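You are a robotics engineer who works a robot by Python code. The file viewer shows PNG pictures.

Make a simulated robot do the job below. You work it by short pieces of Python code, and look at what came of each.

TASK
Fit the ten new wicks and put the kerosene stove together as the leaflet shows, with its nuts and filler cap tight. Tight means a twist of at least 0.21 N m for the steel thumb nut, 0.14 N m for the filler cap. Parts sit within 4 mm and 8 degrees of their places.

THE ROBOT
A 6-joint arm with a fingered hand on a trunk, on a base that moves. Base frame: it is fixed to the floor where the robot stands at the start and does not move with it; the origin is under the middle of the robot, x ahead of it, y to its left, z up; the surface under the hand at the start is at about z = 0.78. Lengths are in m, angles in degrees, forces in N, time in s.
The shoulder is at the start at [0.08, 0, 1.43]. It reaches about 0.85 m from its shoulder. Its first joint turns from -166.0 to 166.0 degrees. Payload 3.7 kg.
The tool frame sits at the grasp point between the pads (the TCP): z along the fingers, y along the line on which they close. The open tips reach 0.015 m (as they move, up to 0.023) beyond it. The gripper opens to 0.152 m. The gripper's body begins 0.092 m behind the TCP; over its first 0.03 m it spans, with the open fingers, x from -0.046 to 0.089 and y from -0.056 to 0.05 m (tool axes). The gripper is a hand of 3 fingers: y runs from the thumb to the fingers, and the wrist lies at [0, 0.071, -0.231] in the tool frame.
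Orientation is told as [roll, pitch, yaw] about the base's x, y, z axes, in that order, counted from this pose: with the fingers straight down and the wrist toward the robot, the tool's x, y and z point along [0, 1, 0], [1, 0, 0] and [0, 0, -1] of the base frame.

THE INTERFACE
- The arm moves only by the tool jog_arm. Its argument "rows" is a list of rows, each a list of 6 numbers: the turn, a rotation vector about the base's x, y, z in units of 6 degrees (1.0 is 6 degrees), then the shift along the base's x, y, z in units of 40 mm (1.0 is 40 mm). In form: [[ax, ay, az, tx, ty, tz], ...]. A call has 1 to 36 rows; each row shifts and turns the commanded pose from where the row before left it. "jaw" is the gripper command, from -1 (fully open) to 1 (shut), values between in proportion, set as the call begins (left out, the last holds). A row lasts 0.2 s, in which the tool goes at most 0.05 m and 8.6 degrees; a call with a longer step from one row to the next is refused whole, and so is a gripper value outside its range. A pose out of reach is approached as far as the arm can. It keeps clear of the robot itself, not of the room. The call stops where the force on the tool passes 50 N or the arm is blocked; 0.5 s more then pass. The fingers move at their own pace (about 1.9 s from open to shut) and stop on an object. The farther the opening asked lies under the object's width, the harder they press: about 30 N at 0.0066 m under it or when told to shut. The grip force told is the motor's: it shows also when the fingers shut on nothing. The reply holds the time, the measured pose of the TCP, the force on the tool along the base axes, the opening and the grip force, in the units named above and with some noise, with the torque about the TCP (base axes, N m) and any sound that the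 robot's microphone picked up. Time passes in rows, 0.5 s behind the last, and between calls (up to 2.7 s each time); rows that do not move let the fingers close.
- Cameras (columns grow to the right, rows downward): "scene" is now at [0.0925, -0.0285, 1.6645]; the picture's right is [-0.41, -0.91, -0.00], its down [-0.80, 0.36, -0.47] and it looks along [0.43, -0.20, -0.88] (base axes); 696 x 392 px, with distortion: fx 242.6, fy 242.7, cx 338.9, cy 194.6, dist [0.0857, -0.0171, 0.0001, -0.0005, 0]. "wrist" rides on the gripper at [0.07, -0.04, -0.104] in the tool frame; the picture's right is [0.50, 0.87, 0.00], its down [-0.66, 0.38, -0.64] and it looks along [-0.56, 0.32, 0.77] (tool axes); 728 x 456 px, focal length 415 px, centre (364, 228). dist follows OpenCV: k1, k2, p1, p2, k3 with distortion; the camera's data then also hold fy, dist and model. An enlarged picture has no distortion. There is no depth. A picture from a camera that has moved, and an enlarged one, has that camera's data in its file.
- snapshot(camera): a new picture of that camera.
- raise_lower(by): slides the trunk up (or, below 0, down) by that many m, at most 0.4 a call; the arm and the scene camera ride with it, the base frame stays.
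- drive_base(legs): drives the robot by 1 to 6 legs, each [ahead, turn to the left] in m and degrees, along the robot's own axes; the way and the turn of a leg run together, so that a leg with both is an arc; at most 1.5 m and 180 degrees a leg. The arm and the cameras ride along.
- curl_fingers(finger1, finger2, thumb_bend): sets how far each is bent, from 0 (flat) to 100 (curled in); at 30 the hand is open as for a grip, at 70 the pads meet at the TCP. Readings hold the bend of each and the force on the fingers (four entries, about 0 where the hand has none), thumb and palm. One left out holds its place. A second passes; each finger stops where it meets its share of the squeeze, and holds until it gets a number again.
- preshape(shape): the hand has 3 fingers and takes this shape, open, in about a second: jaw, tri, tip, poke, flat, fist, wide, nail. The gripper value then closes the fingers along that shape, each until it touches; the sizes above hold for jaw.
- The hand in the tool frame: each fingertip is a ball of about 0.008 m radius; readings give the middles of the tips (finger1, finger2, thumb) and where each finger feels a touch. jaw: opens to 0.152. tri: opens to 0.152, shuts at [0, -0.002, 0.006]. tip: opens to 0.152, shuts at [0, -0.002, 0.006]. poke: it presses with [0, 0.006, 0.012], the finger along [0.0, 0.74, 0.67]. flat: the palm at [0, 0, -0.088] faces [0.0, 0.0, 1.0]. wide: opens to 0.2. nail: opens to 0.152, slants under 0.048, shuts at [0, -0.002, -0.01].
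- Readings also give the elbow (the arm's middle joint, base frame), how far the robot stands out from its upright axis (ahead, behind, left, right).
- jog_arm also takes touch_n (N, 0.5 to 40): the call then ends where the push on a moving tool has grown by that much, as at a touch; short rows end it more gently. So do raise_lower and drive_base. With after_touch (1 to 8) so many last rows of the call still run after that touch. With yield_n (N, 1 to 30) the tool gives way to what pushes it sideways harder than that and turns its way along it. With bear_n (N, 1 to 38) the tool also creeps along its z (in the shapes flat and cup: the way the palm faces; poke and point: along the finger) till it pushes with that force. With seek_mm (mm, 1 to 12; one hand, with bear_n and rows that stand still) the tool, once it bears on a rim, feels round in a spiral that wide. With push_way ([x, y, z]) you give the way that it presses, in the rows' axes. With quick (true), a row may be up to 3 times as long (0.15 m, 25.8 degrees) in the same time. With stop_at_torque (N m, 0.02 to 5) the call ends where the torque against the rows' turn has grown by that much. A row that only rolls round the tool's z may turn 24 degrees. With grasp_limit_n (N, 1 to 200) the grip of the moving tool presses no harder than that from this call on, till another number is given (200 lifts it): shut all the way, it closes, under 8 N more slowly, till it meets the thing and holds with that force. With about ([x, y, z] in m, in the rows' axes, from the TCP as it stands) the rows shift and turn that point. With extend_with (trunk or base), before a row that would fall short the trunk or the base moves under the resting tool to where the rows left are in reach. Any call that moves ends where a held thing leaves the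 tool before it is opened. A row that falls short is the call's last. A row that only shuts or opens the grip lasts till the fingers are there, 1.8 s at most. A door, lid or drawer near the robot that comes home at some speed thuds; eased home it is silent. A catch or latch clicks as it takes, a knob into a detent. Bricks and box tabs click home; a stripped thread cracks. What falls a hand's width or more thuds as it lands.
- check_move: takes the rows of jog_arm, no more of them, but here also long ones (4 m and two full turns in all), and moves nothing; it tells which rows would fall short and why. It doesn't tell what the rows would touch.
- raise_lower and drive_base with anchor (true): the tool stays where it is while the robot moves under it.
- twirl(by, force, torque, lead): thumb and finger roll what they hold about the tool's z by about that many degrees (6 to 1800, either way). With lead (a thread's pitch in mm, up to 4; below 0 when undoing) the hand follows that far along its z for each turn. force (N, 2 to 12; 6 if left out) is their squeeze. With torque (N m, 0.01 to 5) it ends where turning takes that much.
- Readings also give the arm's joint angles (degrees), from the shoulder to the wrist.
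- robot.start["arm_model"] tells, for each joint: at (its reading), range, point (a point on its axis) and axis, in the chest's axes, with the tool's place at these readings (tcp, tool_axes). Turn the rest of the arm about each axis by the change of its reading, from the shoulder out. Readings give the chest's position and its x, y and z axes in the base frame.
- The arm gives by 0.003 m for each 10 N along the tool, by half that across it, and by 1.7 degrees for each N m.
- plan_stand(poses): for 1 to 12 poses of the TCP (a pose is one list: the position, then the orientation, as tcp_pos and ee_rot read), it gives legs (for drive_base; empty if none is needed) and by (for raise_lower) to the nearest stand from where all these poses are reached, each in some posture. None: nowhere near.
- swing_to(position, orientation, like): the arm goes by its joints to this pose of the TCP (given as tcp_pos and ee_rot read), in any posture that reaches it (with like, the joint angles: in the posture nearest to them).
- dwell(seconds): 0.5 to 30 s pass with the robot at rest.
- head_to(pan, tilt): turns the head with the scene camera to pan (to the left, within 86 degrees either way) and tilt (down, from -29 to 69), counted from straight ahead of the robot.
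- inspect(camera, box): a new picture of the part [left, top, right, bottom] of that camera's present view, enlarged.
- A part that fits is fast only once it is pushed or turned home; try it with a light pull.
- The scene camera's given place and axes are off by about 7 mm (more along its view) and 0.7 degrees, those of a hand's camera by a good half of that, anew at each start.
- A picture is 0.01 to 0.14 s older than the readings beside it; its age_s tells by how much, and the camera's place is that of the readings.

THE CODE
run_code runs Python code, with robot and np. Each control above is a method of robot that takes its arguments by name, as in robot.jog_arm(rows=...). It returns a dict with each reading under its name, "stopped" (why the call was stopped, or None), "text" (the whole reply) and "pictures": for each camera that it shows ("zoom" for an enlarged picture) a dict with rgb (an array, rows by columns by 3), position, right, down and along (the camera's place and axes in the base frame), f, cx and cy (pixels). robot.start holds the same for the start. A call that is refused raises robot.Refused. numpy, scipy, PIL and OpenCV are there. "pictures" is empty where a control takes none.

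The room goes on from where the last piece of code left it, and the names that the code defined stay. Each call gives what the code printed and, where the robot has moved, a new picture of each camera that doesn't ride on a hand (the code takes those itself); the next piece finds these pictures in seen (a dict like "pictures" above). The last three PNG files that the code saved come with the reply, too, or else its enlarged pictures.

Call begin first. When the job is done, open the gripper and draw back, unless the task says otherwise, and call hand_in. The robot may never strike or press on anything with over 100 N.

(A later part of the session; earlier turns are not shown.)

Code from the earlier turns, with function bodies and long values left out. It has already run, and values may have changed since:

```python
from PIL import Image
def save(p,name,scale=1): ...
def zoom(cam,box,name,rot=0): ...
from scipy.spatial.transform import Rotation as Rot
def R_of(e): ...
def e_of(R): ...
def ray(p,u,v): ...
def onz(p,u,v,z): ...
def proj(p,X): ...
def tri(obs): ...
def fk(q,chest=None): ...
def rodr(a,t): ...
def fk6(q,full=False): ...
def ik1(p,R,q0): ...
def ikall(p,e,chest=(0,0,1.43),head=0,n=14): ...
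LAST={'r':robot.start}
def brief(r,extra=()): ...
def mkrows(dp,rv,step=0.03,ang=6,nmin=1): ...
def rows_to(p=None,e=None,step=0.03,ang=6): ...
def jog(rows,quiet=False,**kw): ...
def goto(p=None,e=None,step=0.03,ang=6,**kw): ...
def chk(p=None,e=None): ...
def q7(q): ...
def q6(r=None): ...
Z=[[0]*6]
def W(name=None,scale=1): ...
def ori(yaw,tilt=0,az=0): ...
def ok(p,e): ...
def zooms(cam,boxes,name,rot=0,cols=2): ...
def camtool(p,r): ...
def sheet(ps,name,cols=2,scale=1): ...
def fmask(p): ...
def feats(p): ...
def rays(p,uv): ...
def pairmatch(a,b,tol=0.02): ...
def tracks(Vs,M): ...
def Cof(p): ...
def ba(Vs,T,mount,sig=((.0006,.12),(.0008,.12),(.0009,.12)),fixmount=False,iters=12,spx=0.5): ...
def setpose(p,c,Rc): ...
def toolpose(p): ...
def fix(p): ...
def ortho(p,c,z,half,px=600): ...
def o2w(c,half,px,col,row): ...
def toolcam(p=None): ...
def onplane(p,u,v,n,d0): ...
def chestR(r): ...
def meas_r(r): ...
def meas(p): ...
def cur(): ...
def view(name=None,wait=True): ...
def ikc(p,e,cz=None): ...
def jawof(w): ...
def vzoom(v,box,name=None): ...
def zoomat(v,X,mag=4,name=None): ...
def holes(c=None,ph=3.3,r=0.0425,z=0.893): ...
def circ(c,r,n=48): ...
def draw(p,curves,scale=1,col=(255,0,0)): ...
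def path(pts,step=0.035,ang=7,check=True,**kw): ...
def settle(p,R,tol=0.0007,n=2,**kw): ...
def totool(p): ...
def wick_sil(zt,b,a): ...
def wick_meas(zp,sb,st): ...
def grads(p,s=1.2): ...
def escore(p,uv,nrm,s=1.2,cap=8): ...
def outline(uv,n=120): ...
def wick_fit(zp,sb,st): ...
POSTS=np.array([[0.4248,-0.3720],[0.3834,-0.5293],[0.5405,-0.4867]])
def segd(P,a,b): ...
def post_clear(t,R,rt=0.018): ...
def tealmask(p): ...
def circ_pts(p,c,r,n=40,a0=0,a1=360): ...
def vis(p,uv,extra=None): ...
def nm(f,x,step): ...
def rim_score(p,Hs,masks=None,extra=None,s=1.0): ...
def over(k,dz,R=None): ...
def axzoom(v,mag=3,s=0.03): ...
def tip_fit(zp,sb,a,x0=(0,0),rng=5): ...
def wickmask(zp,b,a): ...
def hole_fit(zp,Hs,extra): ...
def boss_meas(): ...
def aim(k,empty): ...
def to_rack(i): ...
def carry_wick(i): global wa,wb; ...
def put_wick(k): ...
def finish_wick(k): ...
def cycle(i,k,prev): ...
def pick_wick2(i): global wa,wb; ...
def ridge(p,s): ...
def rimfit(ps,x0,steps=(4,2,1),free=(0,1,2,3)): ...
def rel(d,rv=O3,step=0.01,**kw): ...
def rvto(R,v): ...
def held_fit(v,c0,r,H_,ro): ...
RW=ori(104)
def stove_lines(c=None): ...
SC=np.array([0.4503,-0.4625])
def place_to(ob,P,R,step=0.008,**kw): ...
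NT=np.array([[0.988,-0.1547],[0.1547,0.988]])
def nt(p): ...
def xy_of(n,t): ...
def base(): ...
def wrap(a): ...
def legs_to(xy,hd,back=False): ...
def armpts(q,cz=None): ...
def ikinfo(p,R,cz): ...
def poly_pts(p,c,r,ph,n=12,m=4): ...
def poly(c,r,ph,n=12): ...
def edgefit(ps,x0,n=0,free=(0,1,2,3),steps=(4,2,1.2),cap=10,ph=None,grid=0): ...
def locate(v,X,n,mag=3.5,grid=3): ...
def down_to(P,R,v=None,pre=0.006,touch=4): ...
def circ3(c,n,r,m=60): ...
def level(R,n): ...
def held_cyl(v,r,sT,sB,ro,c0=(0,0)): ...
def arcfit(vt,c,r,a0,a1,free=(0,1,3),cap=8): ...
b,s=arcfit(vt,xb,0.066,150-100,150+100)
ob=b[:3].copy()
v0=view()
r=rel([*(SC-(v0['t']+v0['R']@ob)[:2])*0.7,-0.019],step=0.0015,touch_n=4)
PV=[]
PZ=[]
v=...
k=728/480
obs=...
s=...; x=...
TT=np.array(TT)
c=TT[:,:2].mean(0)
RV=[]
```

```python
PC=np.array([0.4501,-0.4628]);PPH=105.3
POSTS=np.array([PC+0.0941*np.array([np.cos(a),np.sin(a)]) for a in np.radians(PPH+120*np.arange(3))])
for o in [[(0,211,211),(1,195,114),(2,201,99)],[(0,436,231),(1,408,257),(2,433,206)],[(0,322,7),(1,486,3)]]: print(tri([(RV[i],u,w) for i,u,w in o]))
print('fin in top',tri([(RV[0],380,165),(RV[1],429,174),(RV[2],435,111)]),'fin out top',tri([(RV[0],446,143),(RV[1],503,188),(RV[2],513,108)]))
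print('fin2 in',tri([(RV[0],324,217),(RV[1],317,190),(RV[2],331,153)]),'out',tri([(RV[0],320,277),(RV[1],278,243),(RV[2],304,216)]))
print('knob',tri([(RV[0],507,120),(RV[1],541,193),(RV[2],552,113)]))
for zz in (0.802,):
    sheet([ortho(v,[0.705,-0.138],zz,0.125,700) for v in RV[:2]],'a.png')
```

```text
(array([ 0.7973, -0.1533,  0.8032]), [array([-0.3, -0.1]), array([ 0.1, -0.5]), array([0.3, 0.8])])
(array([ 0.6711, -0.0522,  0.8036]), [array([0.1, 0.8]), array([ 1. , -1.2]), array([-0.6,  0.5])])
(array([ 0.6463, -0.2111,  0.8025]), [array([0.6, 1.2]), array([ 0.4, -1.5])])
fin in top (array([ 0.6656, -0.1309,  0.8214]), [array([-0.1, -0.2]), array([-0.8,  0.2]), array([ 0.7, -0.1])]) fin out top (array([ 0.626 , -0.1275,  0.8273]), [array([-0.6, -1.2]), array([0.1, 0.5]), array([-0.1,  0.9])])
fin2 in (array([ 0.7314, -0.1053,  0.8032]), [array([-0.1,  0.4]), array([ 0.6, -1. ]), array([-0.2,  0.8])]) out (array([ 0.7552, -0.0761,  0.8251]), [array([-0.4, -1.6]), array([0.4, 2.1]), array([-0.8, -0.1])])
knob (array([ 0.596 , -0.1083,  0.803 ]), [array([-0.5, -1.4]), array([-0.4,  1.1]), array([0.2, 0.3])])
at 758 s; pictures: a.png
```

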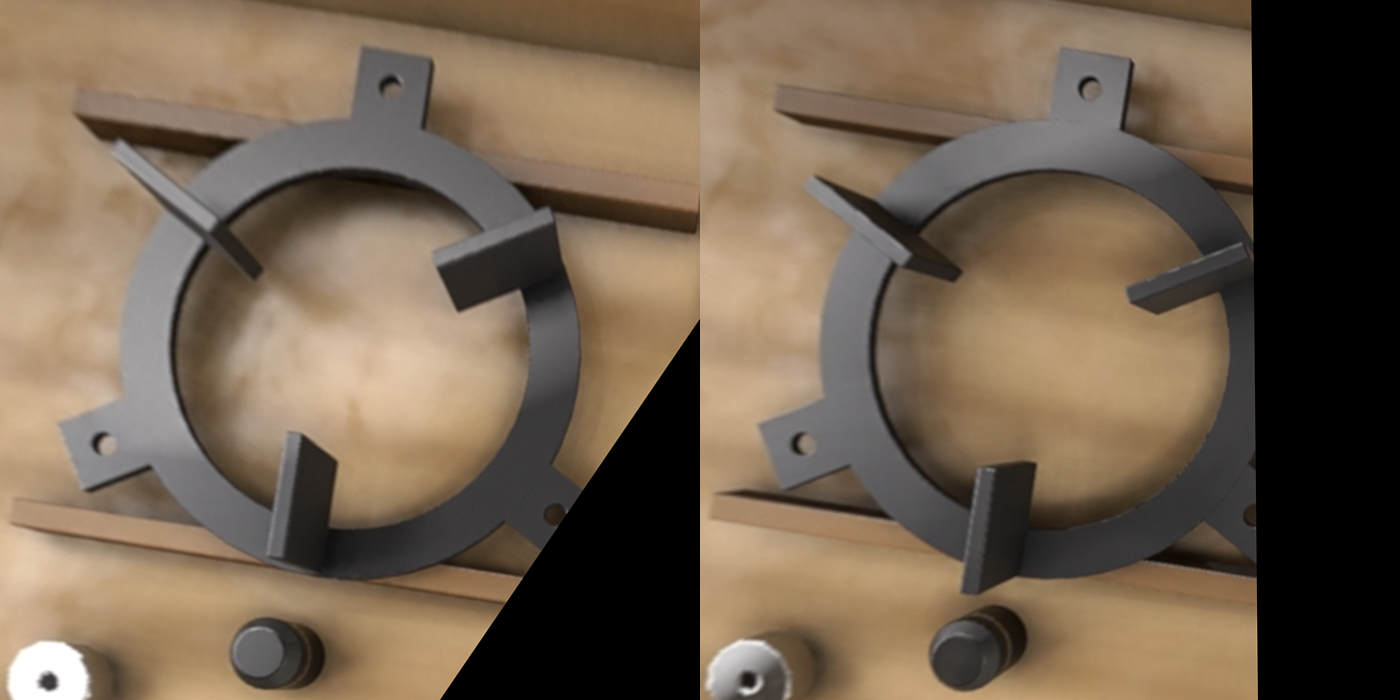

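```python
def ring_curves(c,ph,R=np.eye(3),rh=0.0042):
    c=np.array(c);cv=[]
    for a in np.radians(ph+120*np.arange(3)):
        cv.append(c+(circ([0.0941*np.cos(a),0.0941*np.sin(a),0],rh,20))@R.T)
    return cv+[c+circ([0,0,0],r,90)@R.T for r in (0.082,0.0635)]
def curve_score(p,cvs,s,cap=10,wts=None):
    t=0;n=0
    for j,c in enumerate(cvs):
        uv=proj(p,c);m=(uv[1:]+uv[:-1])/2;d=np.diff(uv,axis=0);d/=np.linalg.norm(d,axis=1,keepdims=True)+1e-9;k=vis(p,m)
        if k.sum()>3: t+=escore(p,m[k],np.c_[d[:,1],-d[:,0]][k],s,cap)*k.mean()
    return t/len(cvs)
x=np.array([704.9,-138.9,803,-9])
for s in (2,1): x=nm(lambda x:-sum(curve_score(p,ring_curves(x[:3]/1000,x[3]),s) for p in RV),x,0.6)
print(x);RING=x.copy()
for j in (-0.8,-0.7,-0.62,-0.55):
    r=jog(Z*3,jaw=j,quiet=True);print(j,r['gripper_width'],r['fingertips'])
jog(Z*2,jaw=-0.8,quiet=True)
for cz in (1.2,1.12,1.06): print(cz,ikinfo([0.705,-0.139,0.815],ori(111),cz))
sheet([draw(p,ring_curves(x[:3]/1000,x[3])) for p in RV[:2]],'a.png')
```

```text
[ 704.9946 -138.29    803.1091   -8.8989]
-0.8 0.1782 [[0.0828, 0.0484, -0.0007], [-0.0836, 0.0476, -0.0011], [0.0001, -0.0984, -0.002]]
-0.7 0.1626 [[0.0806, 0.0455, 0.002], [-0.0803, 0.0464, 0.0022], [0.0001, -0.0928, 0.0012]]
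-0.62 0.1551 [[0.0767, 0.0442, 0.0037], [-0.077, 0.0436, 0.0042], [-0.0001, -0.0884, 0.0035]]
-0.55 0.1562 [[0.0745, 0.0434, 0.0059], [-0.0737, 0.0437, 0.0051], [0.0001, -0.0861, 0.0051]]
1.2 []
1.12 []
1.06 []
at 764 s; pictures: scene, a.png
```

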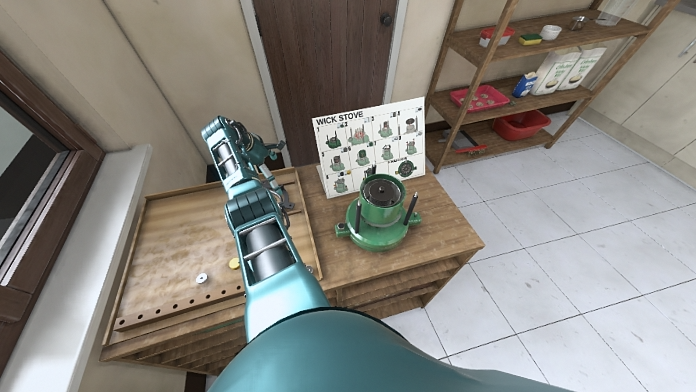

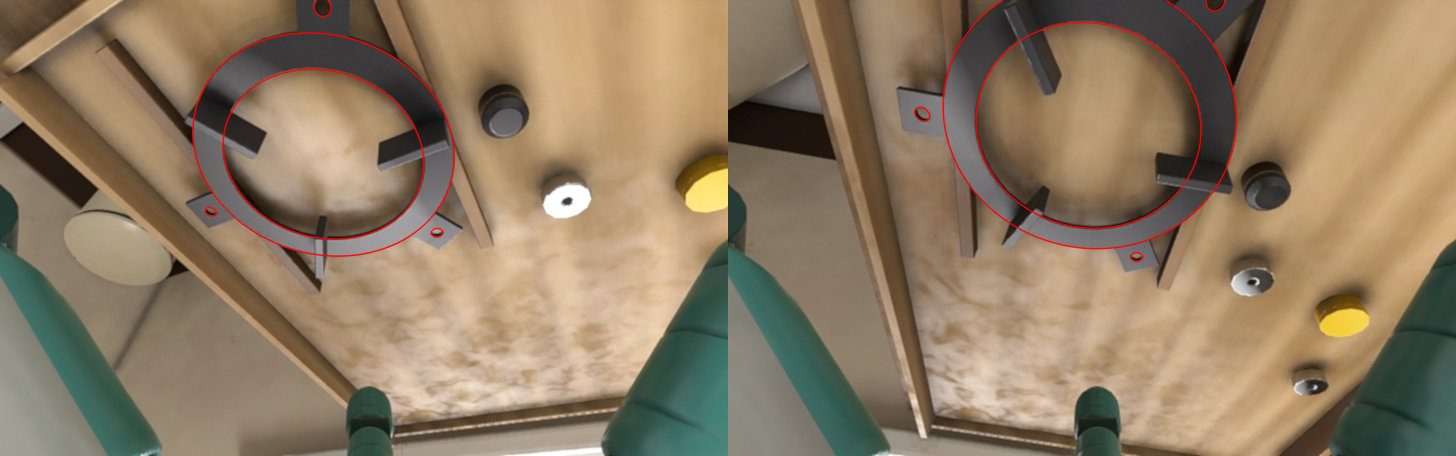

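```python
LAST['r']=robot.preshape(shape='tip')
path([([0.60,-0.12,0.92],ori(140))],jaw=jawof(0.04),quiet=True)
r=brief(robot.drive_base(legs=[[0.04,0]]),['robot x, y, heading']);print(nt(base()[0]))
KN=np.array([0.596,-0.1083,0.803])
path([([0.575,-0.12,0.865],ori(118))],quiet=True);v1=view();k1=zoomat(v1,KN-[0,0,.005],5)
path([([0.596,-0.108,0.85],ori(148))],quiet=True);v2=view();k2=zoomat(v2,KN-[0,0,.005],5)
sheet([k1,k2,v1,v2],'a.png')
```

```text
t=767.1 pos=[ 0.6402 -0.1258  0.9201] rot=[0.3, -0.3, 139.7] F=[1.0, 0.0, -0.5] T=[-0.02, 0.02, 0.01] w=0.0393 g=0.0 q=[-17.4, 40.8, 0.0, 82.4, -28.7, -93.7, -141.3] stop=None robot x, y, heading=[0.0206, -0.1355, -9.2]
[ 0.0413 -0.1307]
at 771 s; pictures: scene, a.png
```

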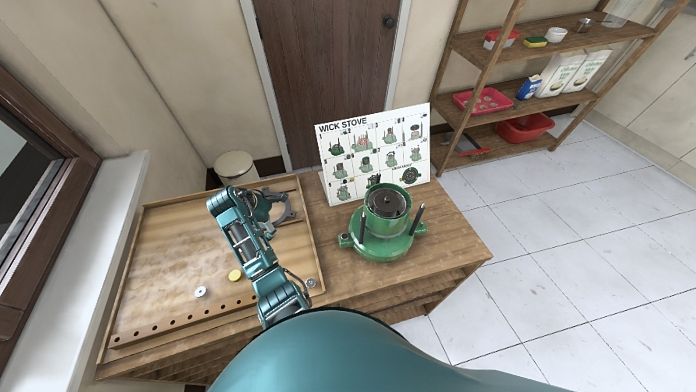

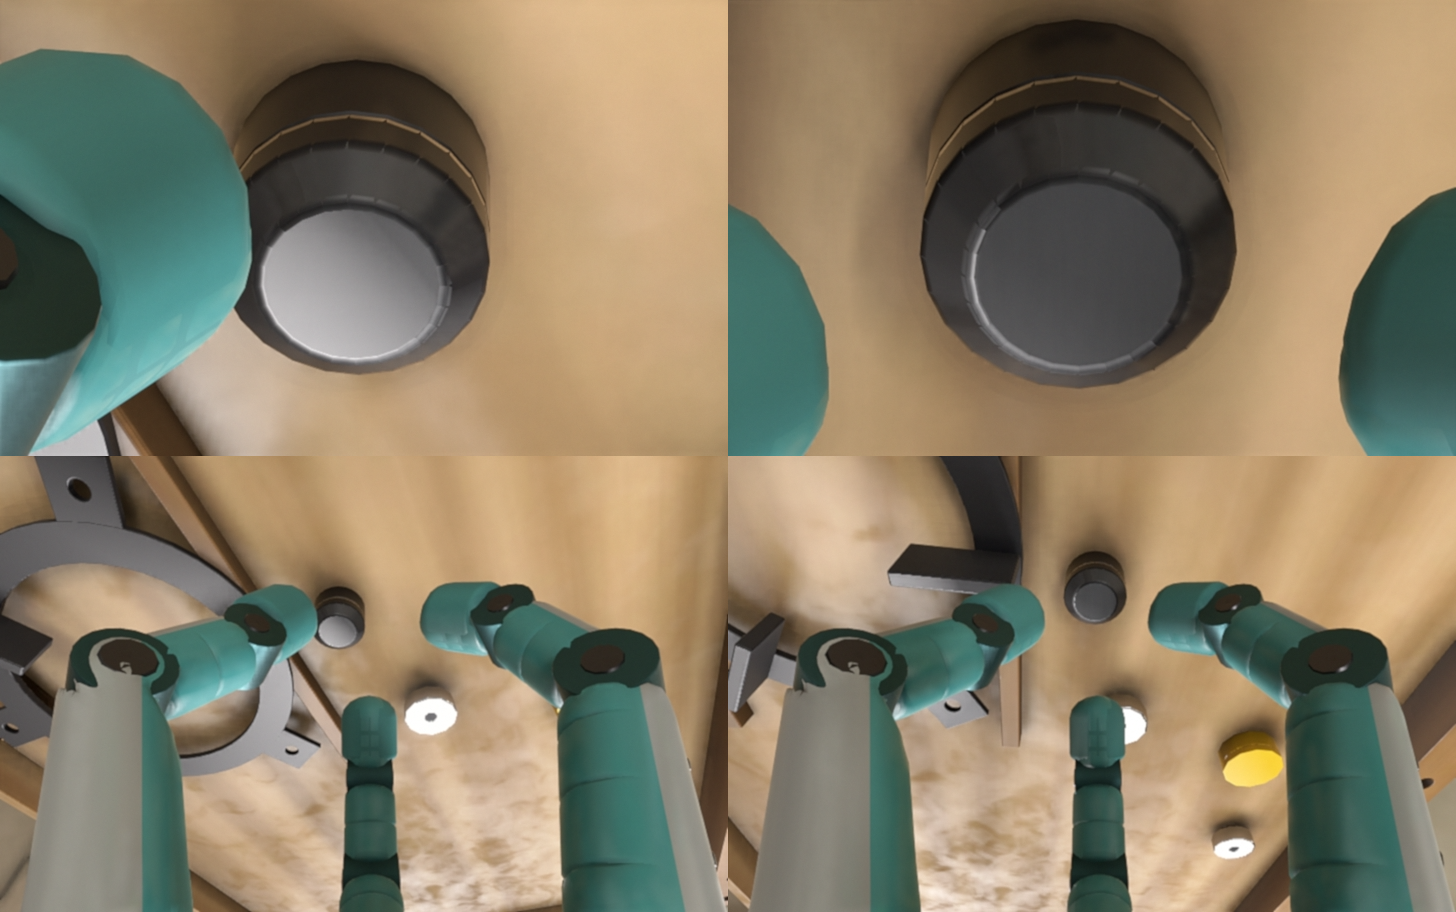

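```python
for p,(u,w) in ((k1,(353,283)),(k2,(350,273))):
    print([onz(p,u,w,zz)[:2] for zz in (0.806,0.810,0.814)])
def bottomfit(p,c,r,z):
    cam=p['position'][:2]-c[:2];az=np.degrees(np.arctan2(cam[1],cam[0]))
    return arcfit(p,[*c[:2],z],r,az-60,az+60,free=(0,1))
for p in (k1,k2): print(bottomfit(p,np.array([0.594,-0.111]),0.0135,0.786))
sheet([draw(z,[circ([0.5945,-0.111,0.786],0.0135),circ([0.5945,-0.111,0.805],0.0135),circ([0.5945,-0.111,0.811],0.009)]) for z in (k1,k2)],'a.png')
```

```text
[array([ 0.5973, -0.1077]), array([ 0.5957, -0.1097]), array([ 0.5941, -0.1117])]
[array([ 0.5973, -0.1084]), array([ 0.5972, -0.1106]), array([ 0.5972, -0.1128])]
(array([ 0.5978, -0.1072,  0.786 ,  0.0135]), np.float64(0.8843348899221007))
(array([ 0.5946, -0.111 ,  0.786 ,  0.0135]), np.float64(0.18610557975952688))
at 771 s; pictures: a.png
```

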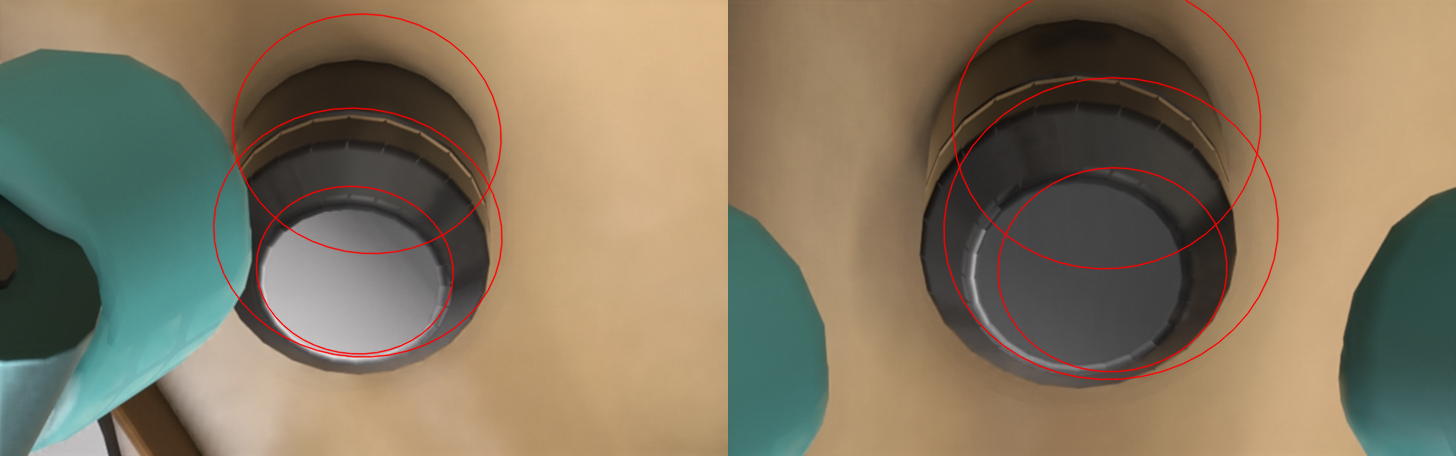

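```python
KN=np.array([0.5973,-0.108,0.806]);RK=ori(105)
path([([*KN[:2],0.85],RK)],jaw=jawof(0.036),quiet=True)
r=down_to([*KN[:2],0.805],RK,touch=3,pre=0.012);assert not r['stopped']
r=brief(jog(Z*4,jaw=1,grasp_limit_n=8,quiet=True),['finger forces','mean force']);vg=view(wait=False)
rel([-0.004,0,0.045],step=0.008,quiet=True);assert min(np.array(LAST['r']['finger forces'])[[0,1,4]])>3
v=view();z=axzoom(v,2.5,0.005)
path([([0.58,-0.11,0.85],ori(125)),([0.52,-0.15,0.84],ori(135)),([0.52,-0.15,0.815],ori(135))],step=0.015,quiet=True)
r=rel([0,0,-0.016],step=0.0015,touch_n=2);print(cur()[0],vg['t'])
assert r['stopped']
jog(Z*3,jaw=jawof(0.038),quiet=True);rel([0,0,0.04],step=0.012,quiet=True)
v=view();x,s,im=locate(v,[0.52,-0.15,0.802,0.013],0);print(x,s);KN=np.r_[x[:2],0.806];sheet([z,im],'a.png')
```

```text
t=778.9 pos=[ 0.596  -0.109   0.8042] rot=[-0.2, 0.2, 105.3] F=[0.2, -1.2, 0.0] T=[0.05, -0.05, 0.01] w=0.0217 g=8.0 q=[-22.2, 34.9, 0.0, 67.5, -40.5, -97.9, -99.7] stop=None finger forces=[6.7, 7.1, 0.0, 0.1, 6.6, 0.0] mean force=[0.07, -0.3, 0.14]
t=786.0 pos=[ 0.5208 -0.1514  0.8047] rot=[0.0, 0.1, 134.9] F=[-0.3, 0.4, 1.3] T=[-0.02, -0.01, -0.03] w=0.0224 g=7.3 q=[-16.7, 14.7, 0.0, 101.1, -30.7, -88.9, -134.4] stop=stopped in row 10: the force on the tool changed by as much as was asked; the commanded pose now lies on the row's line, as far along as the tool got
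[ 0.5208 -0.1508  0.8045] [ 0.5962 -0.1085  0.8049]
[ 0.522  -0.1502  0.802   0.013   0.    ] 0.8194932700992935
at 789 s; pictures: scene, a.png
```

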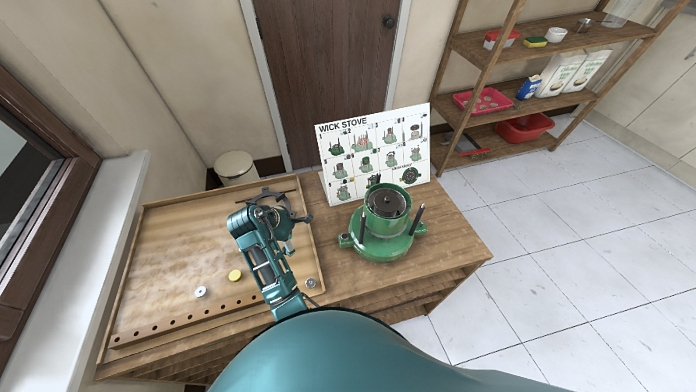

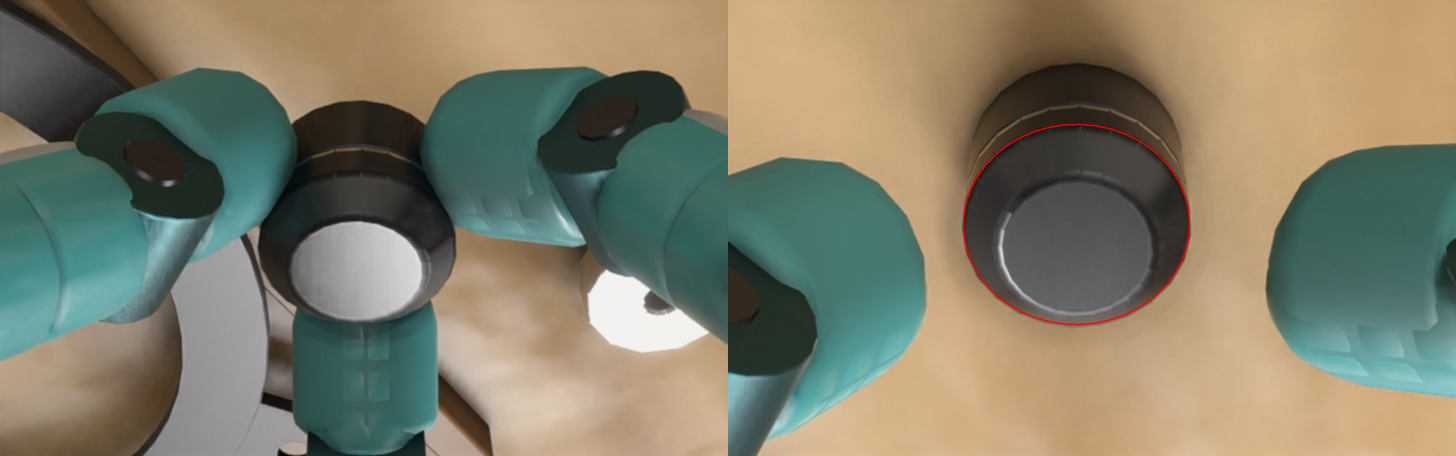

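```python
for cz in (1.27,1.2,1.15,1.1): print(cz,ikinfo([0.705,-0.1383,0.812],ori(111.1),cz),ikinfo([0.705,-0.1383,0.90],ori(111.1),cz))
RR=ori(111.1)
path([([0.54,-0.15,0.90],ori(135)),([0.66,-0.14,0.97],ori(122))],quiet=True)
LAST['r']=robot.preshape(shape='wide');jog(Z*2,jaw=-0.95,quiet=True)
path([([0.705,-0.1383,0.99],RR)],quiet=True)
brief(robot.raise_lower(by=-0.12),['chest position','elbow'])
v=view();print(v['t'],LAST['r']['fingertips'])
def ringfit(v,x0,free=(0,1,3)):
    x=np.array(x0,float);free=list(free)
    def f(y,s):
        xx=x.copy();xx[free]=y;return -curve_score(v,ring_curves(xx[:3]/1000,xx[3]),s)
    for s in (2,1): x[free]=nm(lambda y:f(y,s),x[free],0.6)
    return x,-f(x[free],1)
x,s=ringfit(v,RING);print(x,s)
Image.fromarray(draw(v,ring_curves(x[:3]/1000,x[3]),2)).save('a.png')
```

```text
1.27 [] [([-17, 62, 33, -39, -85, -104], [0.417, -0.105, 1.141])]
1.2 [([-17, 63, 27, -39, -81, -101], [0.42, -0.105, 1.076])] [([-17, 64, 44, -39, -95, -112], [0.422, -0.105, 1.082])]
1.15 [([-17, 62, 40, -39, -91, -108], [0.417, -0.105, 1.021])] [([-17, 68, 47, -39, -100, -116], [0.429, -0.104, 1.055])]
1.1 [([-17, 65, 45, -39, -97, -113], [0.424, -0.104, 0.988])] [([-17, 73, 46, -40, -104, -119], [0.436, -0.103, 1.034])]
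t=795.8 pos=[ 0.7063 -0.1383  0.8727] rot=[-0.3, 0.3, 111.5] F=[0.2, 0.4, 0.2] T=[0.01, -0.01, 0.01] w=0.1941 g=0.0 q=[-16.8, 65.5, 0.0, 44.9, -39.1, -96.6, -113.3] stop=None chest position=[0.0228, -0.1357, 1.1541] elbow=[0.4229, -0.1064, 1.0455]
[ 0.7065 -0.1381  0.8713] [[0.0916, 0.0532, -0.0078], [-0.0917, 0.0538, -0.0082], [0.0003, -0.1056, -0.0091]]
[ 704.506  -137.3425  803.1091   -8.8631] 0.5290304310350786
at 796 s; pictures: scene, a.png
```

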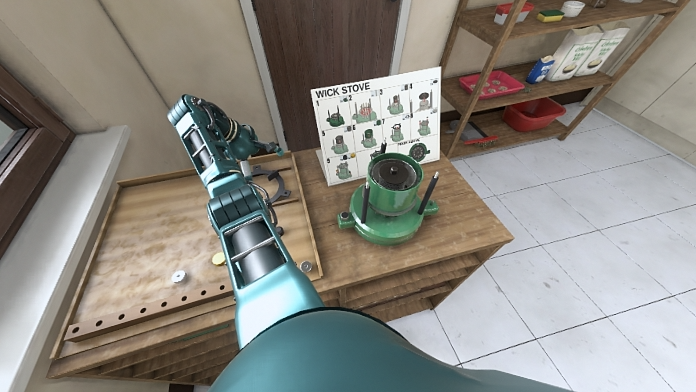

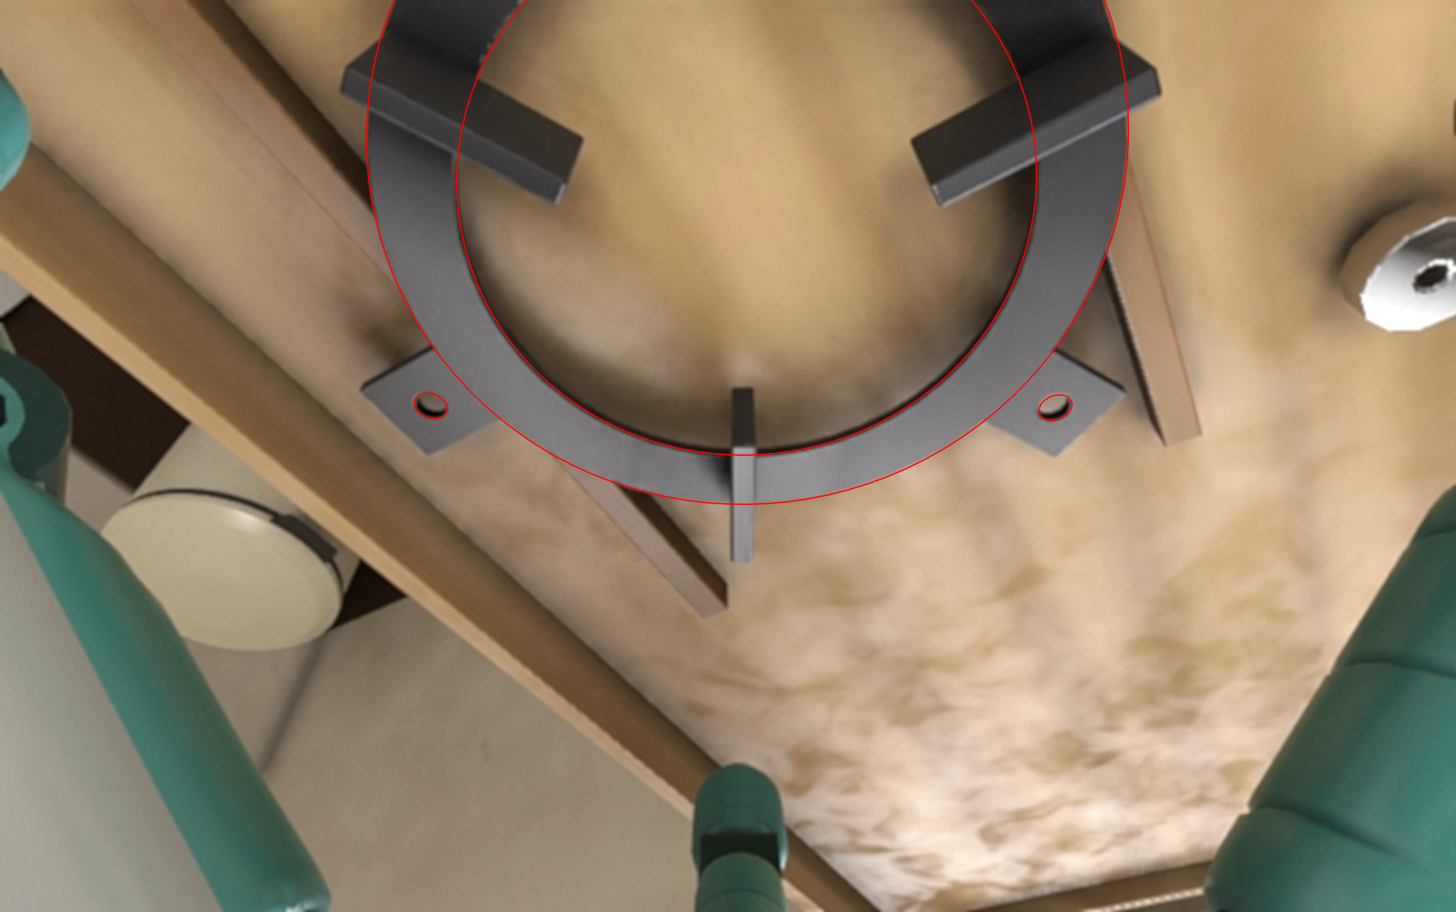

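```python
RC_=np.array([0.7048,-0.1378])
r=down_to([*RC_,0.8215],RR,v,touch=3);assert not r['stopped']
jog(Z*2,jaw=-0.78,quiet=True)
v0=view();print(v0['t'],e_of(v0['R']),LAST['r']['fingertips'],LAST['r']['finger forces'])
r=brief(jog(Z*5,jaw=1,grasp_limit_n=15,quiet=True),['finger forces','fingertips','mean force','touch'])
vg=view();print(vg['t']);x,s=ringfit(vg,x);print(x,s)
sheet([v0,draw(vg,ring_curves(x[:3]/1000,x[3]))],'a.png')
```

```text
[ 0.7041 -0.1379  0.8205] [  0.1544  -0.0924 111.011 ] [[0.0837, 0.0483, -0.0017], [-0.0844, 0.0479, -0.0014], [-0.0002, -0.0966, -0.0019]] [0.0, 0.0, 0.0, 0.0, 0.0, 0.0]
t=804.4 pos=[ 0.7029 -0.138   0.8205] rot=[0.3, 0.0, 111.0] F=[-0.6, 1.4, 1.3] T=[-0.07, 0.01, 0.0] w=0.1601 g=14.6 q=[-16.9, 62.9, 0.0, 39.5, -38.8, -91.3, -108.2] stop=None finger forces=[15.0, 15.2, 0.1, 0.0, 13.9, 0.0] fingertips=[[0.0754, 0.0431, 0.004], [-0.0753, 0.0439, 0.0042], [0.0, -0.0881, 0.0032]] mean force=[-0.03, 0.42, 0.86] touch=[[0.0693, 0.0403, -0.0072], [-0.0696, 0.0406, -0.0071], [0.0002, -0.0813, -0.0062]]
[ 0.7038 -0.1377  0.8207]
[ 704.7954 -137.9564  803.1091   -8.8291] 0.5512663921250022
at 805 s; pictures: scene, a.png
```

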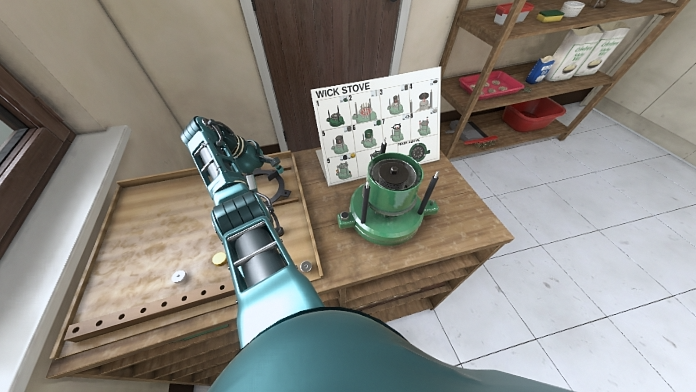

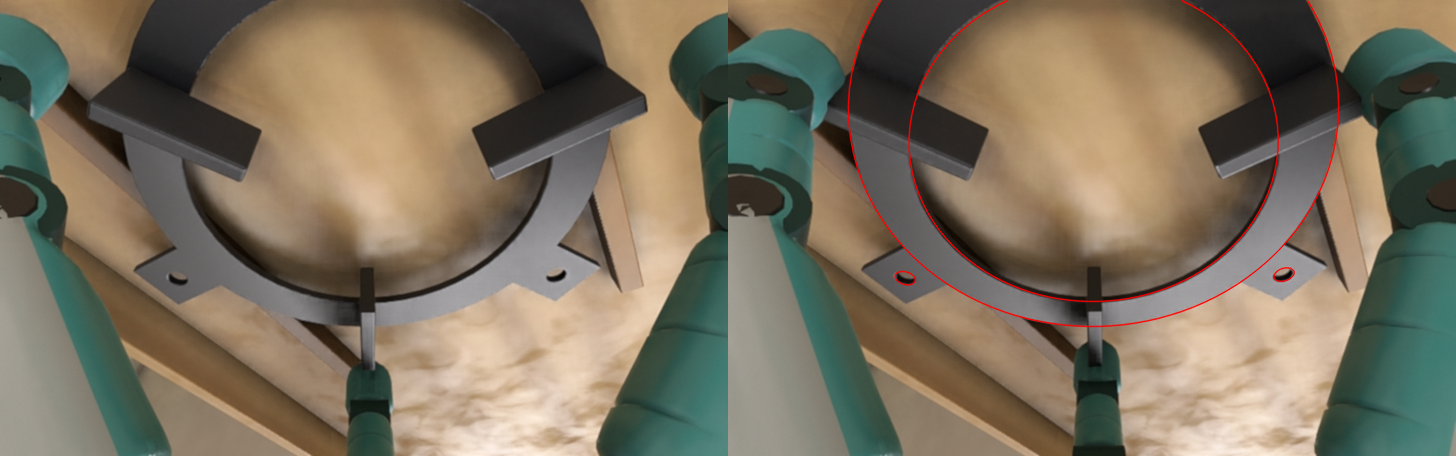

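```python
def ring_tool(v,x0,free=(0,1,2,3,4,5)):
    vt=totool(v);x=np.array(x0,float);free=list(free)
    def cv(xx): return ring_curves(xx[:3]/1000,xx[3],Rot.from_rotvec(np.radians([xx[4],xx[5],0])).as_matrix())
    def f(y,s):
        xx=x.copy();xx[free]=y;return -curve_score(vt,cv(xx),s)
    for s in (2,1): x[free]=nm(lambda y:f(y,s),x[free],0.5)
    return x,-f(x[free],1),draw(vt,cv(x))
c0=vg['R'].T@(x[:3]/1000-vg['t']);xr0=np.r_[c0*1000,90,0,0]
xr,s,im0=ring_tool(vg,xr0,(0,1,3));print(xr,s)
rel([0,0,0.012],step=0.003);v=view();print(LAST['r']['mean force'],LAST['r']['finger forces'],LAST['r'].get('touch'))
x1,s,im1=ring_tool(v,xr,(0,1,2,3));print(x1,s)
robot.dwell(seconds=4);v=view();x2,s,im2=ring_tool(v,x1,(0,1,2,3));print(x2,s,LAST['r'].get('touch'))
sheet([im1,im2],'a.png')
```

```text
[-1.2137 -0.6878 17.6228 89.7464  0.      0.    ] 0.5450317649177608
t=806.1 pos=[ 0.7051 -0.1369  0.8327] rot=[0.2, -0.1, 111.0] F=[0.1, -0.4, -4.2] T=[0.0, -0.01, 0.0] w=0.1599 g=15.2 q=[-16.9, 63.3, 0.0, 41.2, -38.7, -92.9, -109.5] stop=None
[0.24, 0.27, -3.91] [15.3, 15.4, 0.0, 0.1, 14.7, 0.1] [[0.0689, 0.0397, -0.006], [-0.0697, 0.0409, -0.0065], [0.0008, -0.0815, -0.0052]]
[-1.1811 -0.9295 17.9593 89.6863  0.      0.    ] 0.5767353662610872
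[-1.1139 -0.8283 18.0652 89.8538  0.      0.    ] 0.568685412389011 [[0.0689, 0.0399, -0.0063], [-0.0701, 0.0405, -0.0066], [-0.0004, -0.0813, -0.0055]]
at 811 s; pictures: scene, a.png
```

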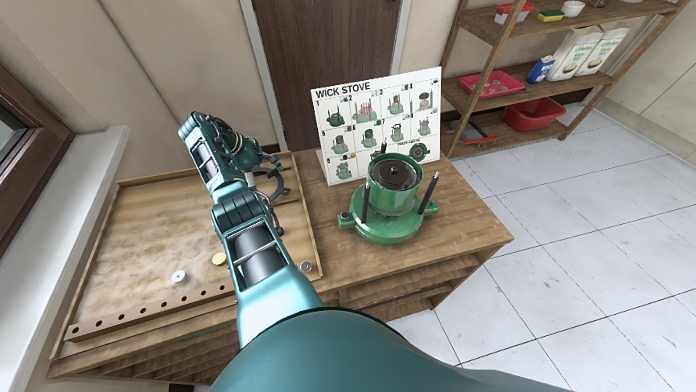

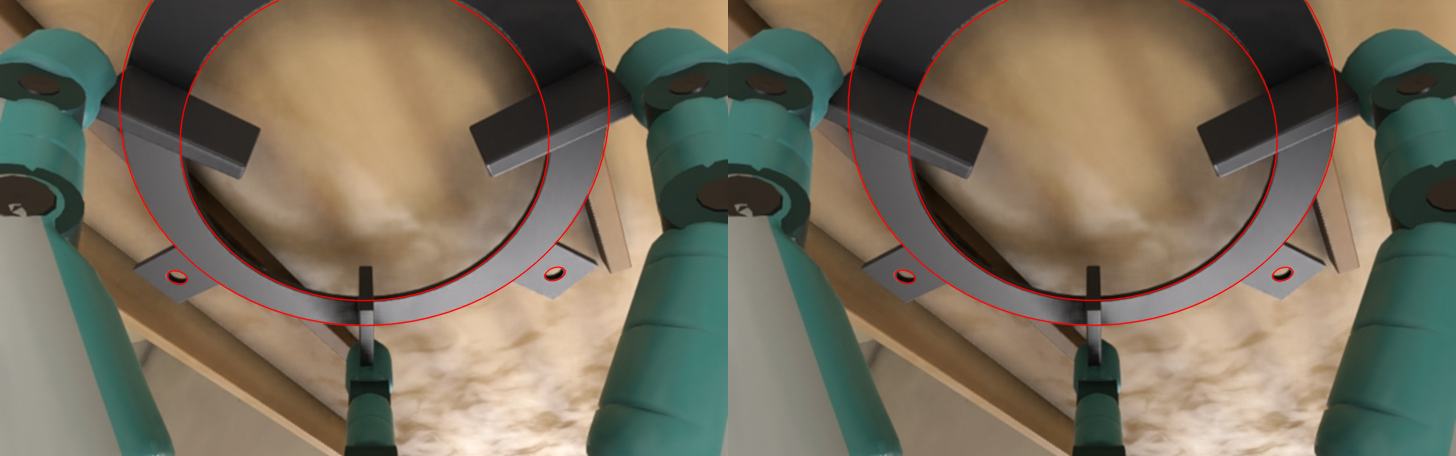

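```python
xr=x2.copy()
rel([0,0,0.03],step=0.006,quiet=True)
brief(robot.raise_lower(by=0.31,touch_n=20),['chest position','touch'])
RS=ori(105.3)
path([([0.62,-0.17,1.11],ori(118)),([0.52,-0.33,1.075],ori(112)),([*PC,1.065],RS)],quiet=True,step=0.014,ang=3)
path([([*PC,1.04],RS)],step=0.006,touch_n=3)
v=view();xr,s,im=ring_tool(v,xr,(0,1,2,3));print(xr,s,v['t'],e_of(v['R']))
def stud_curves(P,dz=0): return [circ([*P,1.0034+dz],0.0021,16),circ([*P,0.984+dz],0.007,24)]
Image.fromarray(draw(dict(v,rgb=im),[c for p in POSTS for c in stud_curves(p)],2,(0,0,255))).save('a.png')
```

```text
t=832.9 pos=[ 0.7052 -0.1385  1.172 ] rot=[0.2, -0.1, 111.0] F=[-0.5, 0.2, -4.3] T=[0.02, 0.01, -0.02] w=0.1561 g=15.0 q=[-16.9, 65.1, 0.0, 44.4, -39.0, -96.7, -112.7] stop=None chest position=[0.0237, -0.1367, 1.4608] touch=[[0.0689, 0.04, -0.0052], [-0.0698, 0.041, -0.0065], [-0.0005, -0.0826, -0.0047]]
t=841.6 pos=[ 0.4503 -0.4638  1.0415] rot=[-0.3, -0.2, 105.3] F=[0.9, -0.7, -4.2] T=[-0.01, -0.02, 0.05] w=0.1518 g=15.2 q=[27.8, 23.8, 0.0, 98.4, -22.8, -88.7, -148.6] stop=None
[-1.1877 -1.0828 18.4423 89.8123  0.      0.    ] 0.6157230949177128 [ 0.4497 -0.4632  1.0414] [ -0.3213  -0.1626 105.3139]
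at 842 s; pictures: scene, a.png
```

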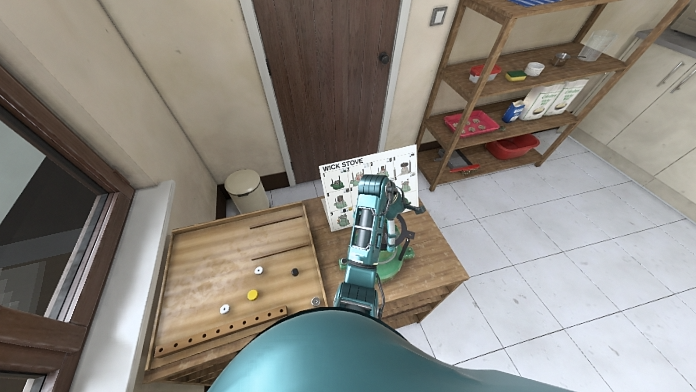

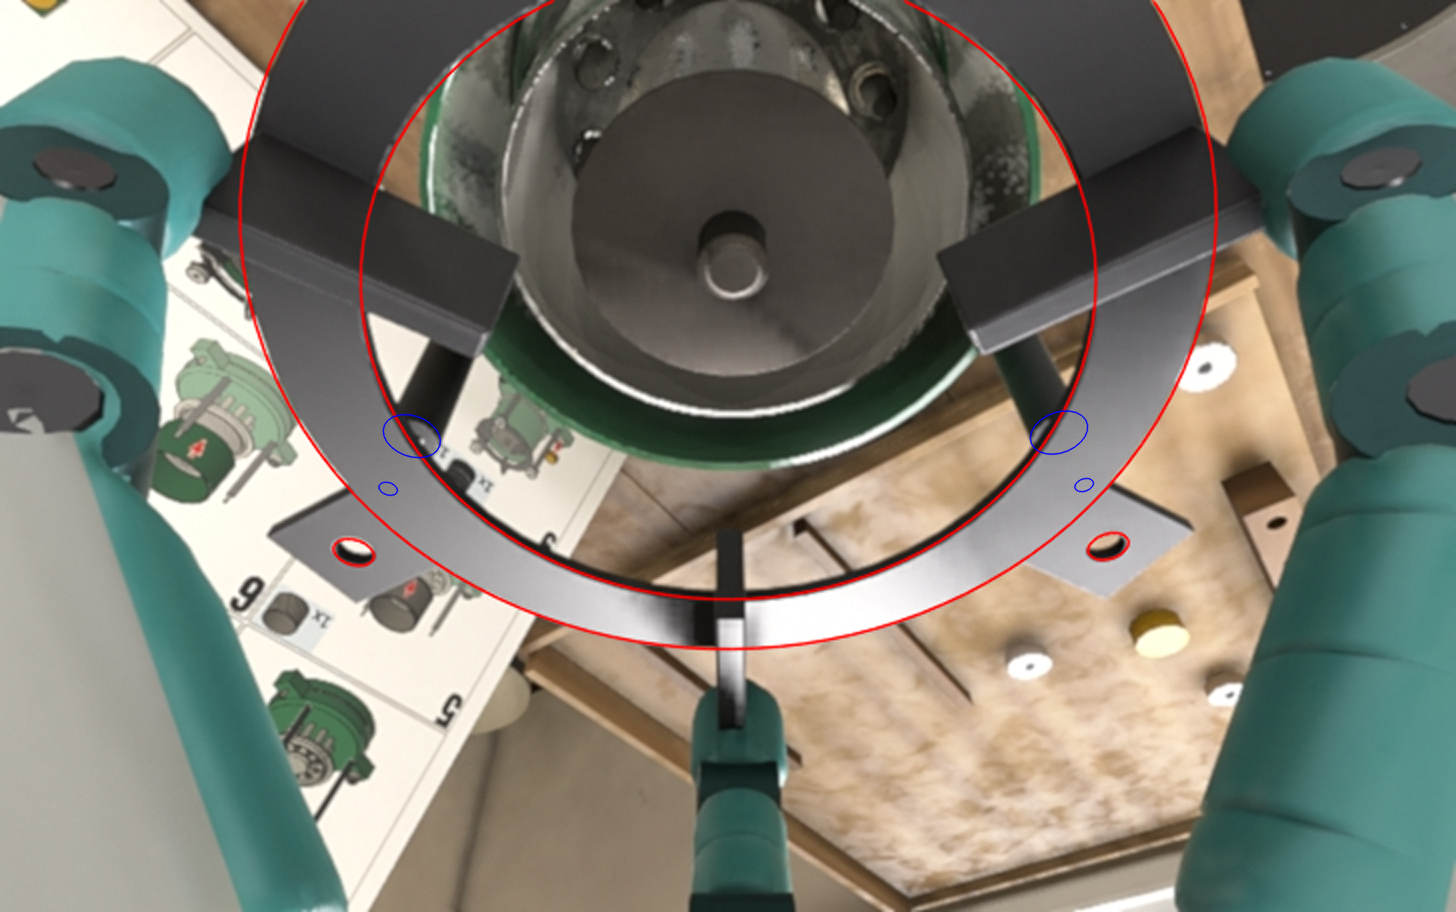

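```python
RS=ori(PPH-(90-xr[3]));ob=xr[:3]/1000
r=place_to(ob,[*PC,1.014],RS,step=0.003,touch_n=3,quiet=True);assert not r['stopped']
r=place_to(ob,[*PC,1.0105],RS,step=0.002,touch_n=3,quiet=True)
v=view();print(v['t']+v['R']@ob,e_of(v['R']))
e=PC-(v['t']+v['R']@ob)[:2]
if np.linalg.norm(e)>0.0006: rel([*e,0],quiet=True);v=view();print(v['t']+v['R']@ob,e_of(v['R']))
r=rel([0,0,-0.009],step=0.001,touch_n=2.5)
v=view();print(v['t']+v['R']@ob,LAST['r']['mean force'],LAST['r']['torque'])
sheet([zoomat(v,[*POSTS[j],1.0],5) for j in (2,0)],'a.png')
```

```text
[ 0.4498 -0.4634  1.0104] [  0.1041   0.0747 105.2733]
[ 0.4505 -0.4624  1.0095] [  0.0864   0.0737 105.304 ]
t=849.4 pos=[ 0.4488 -0.4622  1.02  ] rot=[0.1, 0.1, 105.3] F=[-0.4, -0.6, -4.0] T=[-0.01, -0.01, -0.02] w=0.1562 g=15.2 q=[27.4, 22.2, 0.0, 95.9, -23.5, -85.1, -146.9] stop=None
[ 0.45   -0.4628  1.0014] [-0.13, 0.12, -3.62] [0.02, 0.0, 0.01]
at 850 s; pictures: scene, a.png
```

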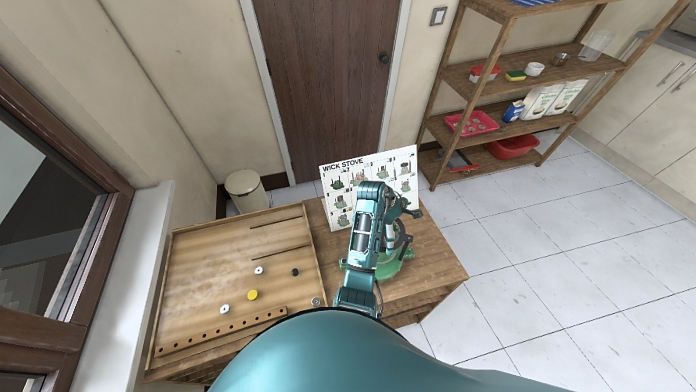

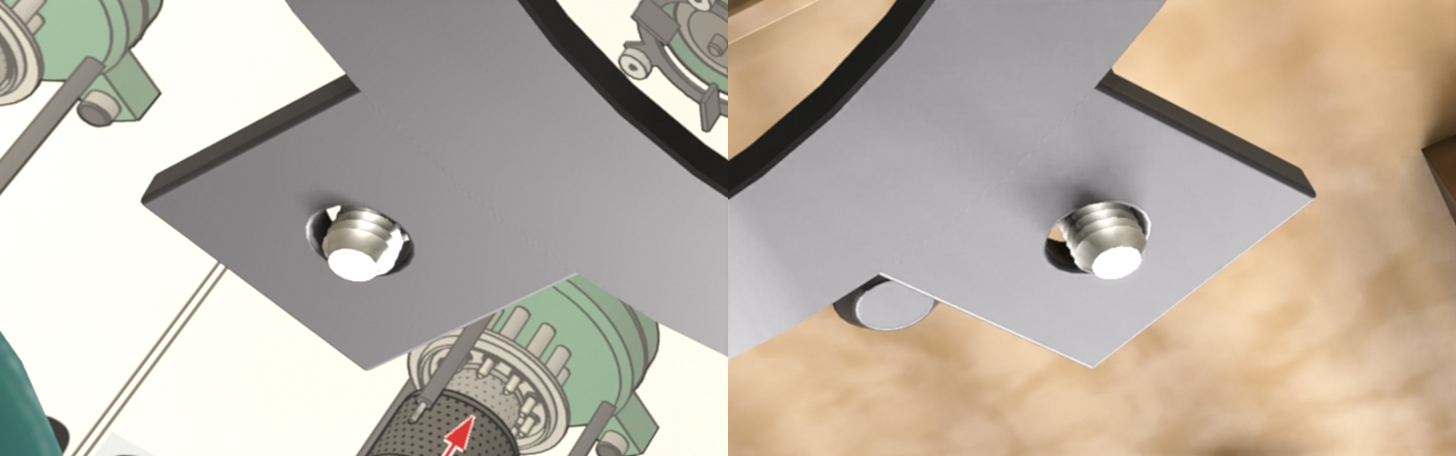

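```python
r=rel([0,0,-0.018],step=0.0015,touch_n=6)
v=view();print(v['t']+v['R']@ob,LAST['r']['mean force'],LAST['r']['torque'])
assert (v['t']+v['R']@ob)[2]<0.9905
jog(Z*3,jaw=-0.9,quiet=True);rel([0,0,0.05],step=0.012,quiet=True)
path([([0.41,-0.45,1.07],ori(80))],quiet=True);v2=view()
path([([0.43,-0.51,1.07],ori(118))],quiet=True);v3=view()
x=np.array([PC[0]*1000,PC[1]*1000,988,PPH])
for s in (2,1): x=nm(lambda x:-sum(curve_score(p,ring_curves(x[:3]/1000,x[3]),s) for p in (v2,v3)),x,0.6)
print(x);sheet([draw(p,ring_curves(x[:3]/1000,x[3])) for p in (v2,v3)],'a.png')
```

```text
t=852.9 pos=[ 0.449  -0.4622  1.0065] rot=[0.1, 0.2, 105.3] F=[0.2, -0.6, -1.2] T=[-0.03, 0.03, 0.01] w=0.1566 g=14.6 q=[27.3, 21.5, 0.0, 94.0, -23.8, -82.6, -145.8] stop=stopped in row 12: the force on the tool changed by as much as was asked; the commanded pose now lies on the row's line, as far along as the tool got
[ 0.4502 -0.4629  0.9884] [-0.32, -0.16, -1.71] [-0.07, 0.03, 0.0]
[ 450.1876 -461.5314  987.9925  105.0226]
at 860 s; pictures: scene, a.png
```

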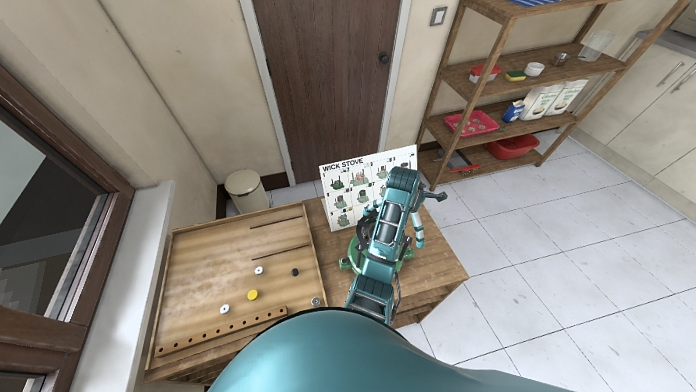

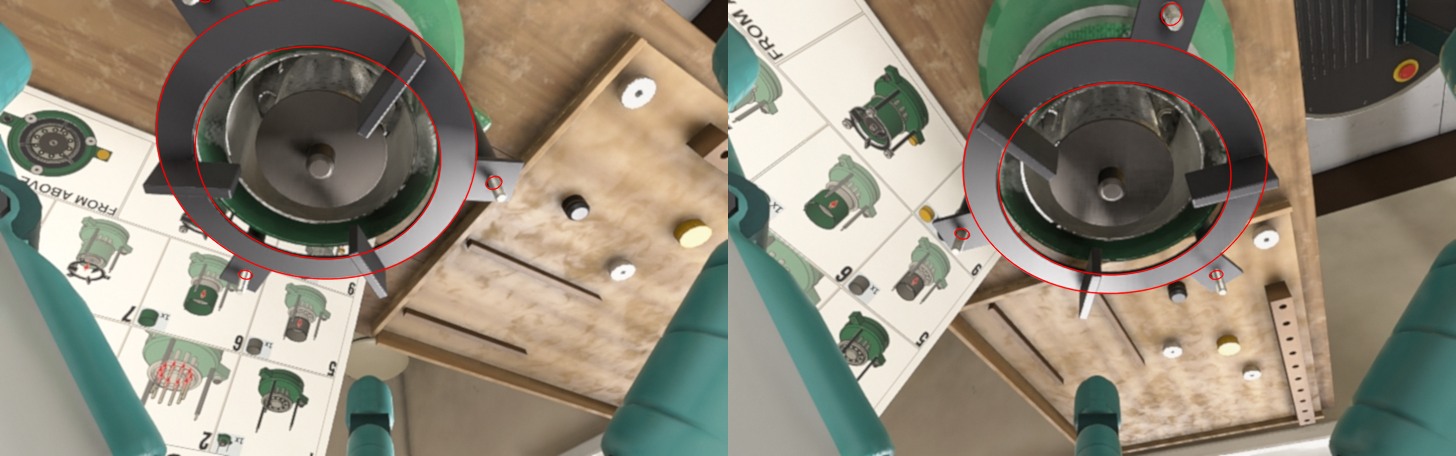

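```python
NECK=np.array([0.4643,-0.3341,0.8422]);SPIN=np.array([0.4006,-0.5829,0.8407])
def yawrange(p,cz,dn=0):
    r=LAST['r'];c=np.array(r['chest position']);c[2]=cz;c[:2]+=NT[0]*dn;Rh=chestR(r);pl=Rh.T@(np.array(p)-c);out=[]
    a=-np.degrees(np.arctan2(pl[1],pl[0]-0.08))
    for y in range(0,360,5):
        for s in (-1,1):
            q=ik1(pl,Rh.T@ori(y),[a,30,80,30*s,-80,130*s])
            if q is not None and q[2]>8: out.append(y);break
    seg=[];
    for y in out:
        if seg and y-seg[-1][1]==5: seg[-1][1]=y
        else: seg.append([y,y])
    return seg
for dn in (0,-0.04):
    for j,p in enumerate(POSTS): print(dn,j,yawrange([*p,1.01],1.47,dn),yawrange([*p,1.04],1.47,dn))
    print('neck',yawrange(NECK+[0,0,.01],1.40,dn),'spin',yawrange(SPIN+[0,0,.01],1.35,dn),'nutC',yawrange([0.389,-0.187,0.805],1.47,dn))
```

```text
0 0 [[60, 135], [155, 230]] [[65, 135], [155, 225]]
0 1 [[20, 115], [135, 230]] [[30, 115], [135, 220]]
0 2 [[50, 135], [150, 235]] [[40, 135], [150, 240]]
neck [[35, 145], [160, 270]] spin [[25, 115], [135, 225]] nutC [[0, 165], [180, 355]]
-0.04 0 [[55, 140], [160, 240]] [[65, 135], [160, 235]]
-0.04 1 [[0, 120], [140, 270], [350, 355]] [[25, 120], [140, 235]]
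-0.04 2 [[85, 135], [155, 205]] [[75, 135], [155, 215]]
neck [[0, 145], [165, 355]] spin [[50, 120], [135, 205]] nutC [[0, 165], [180, 355]]
at 860 s; pictures: none, as the robot has not moved
```

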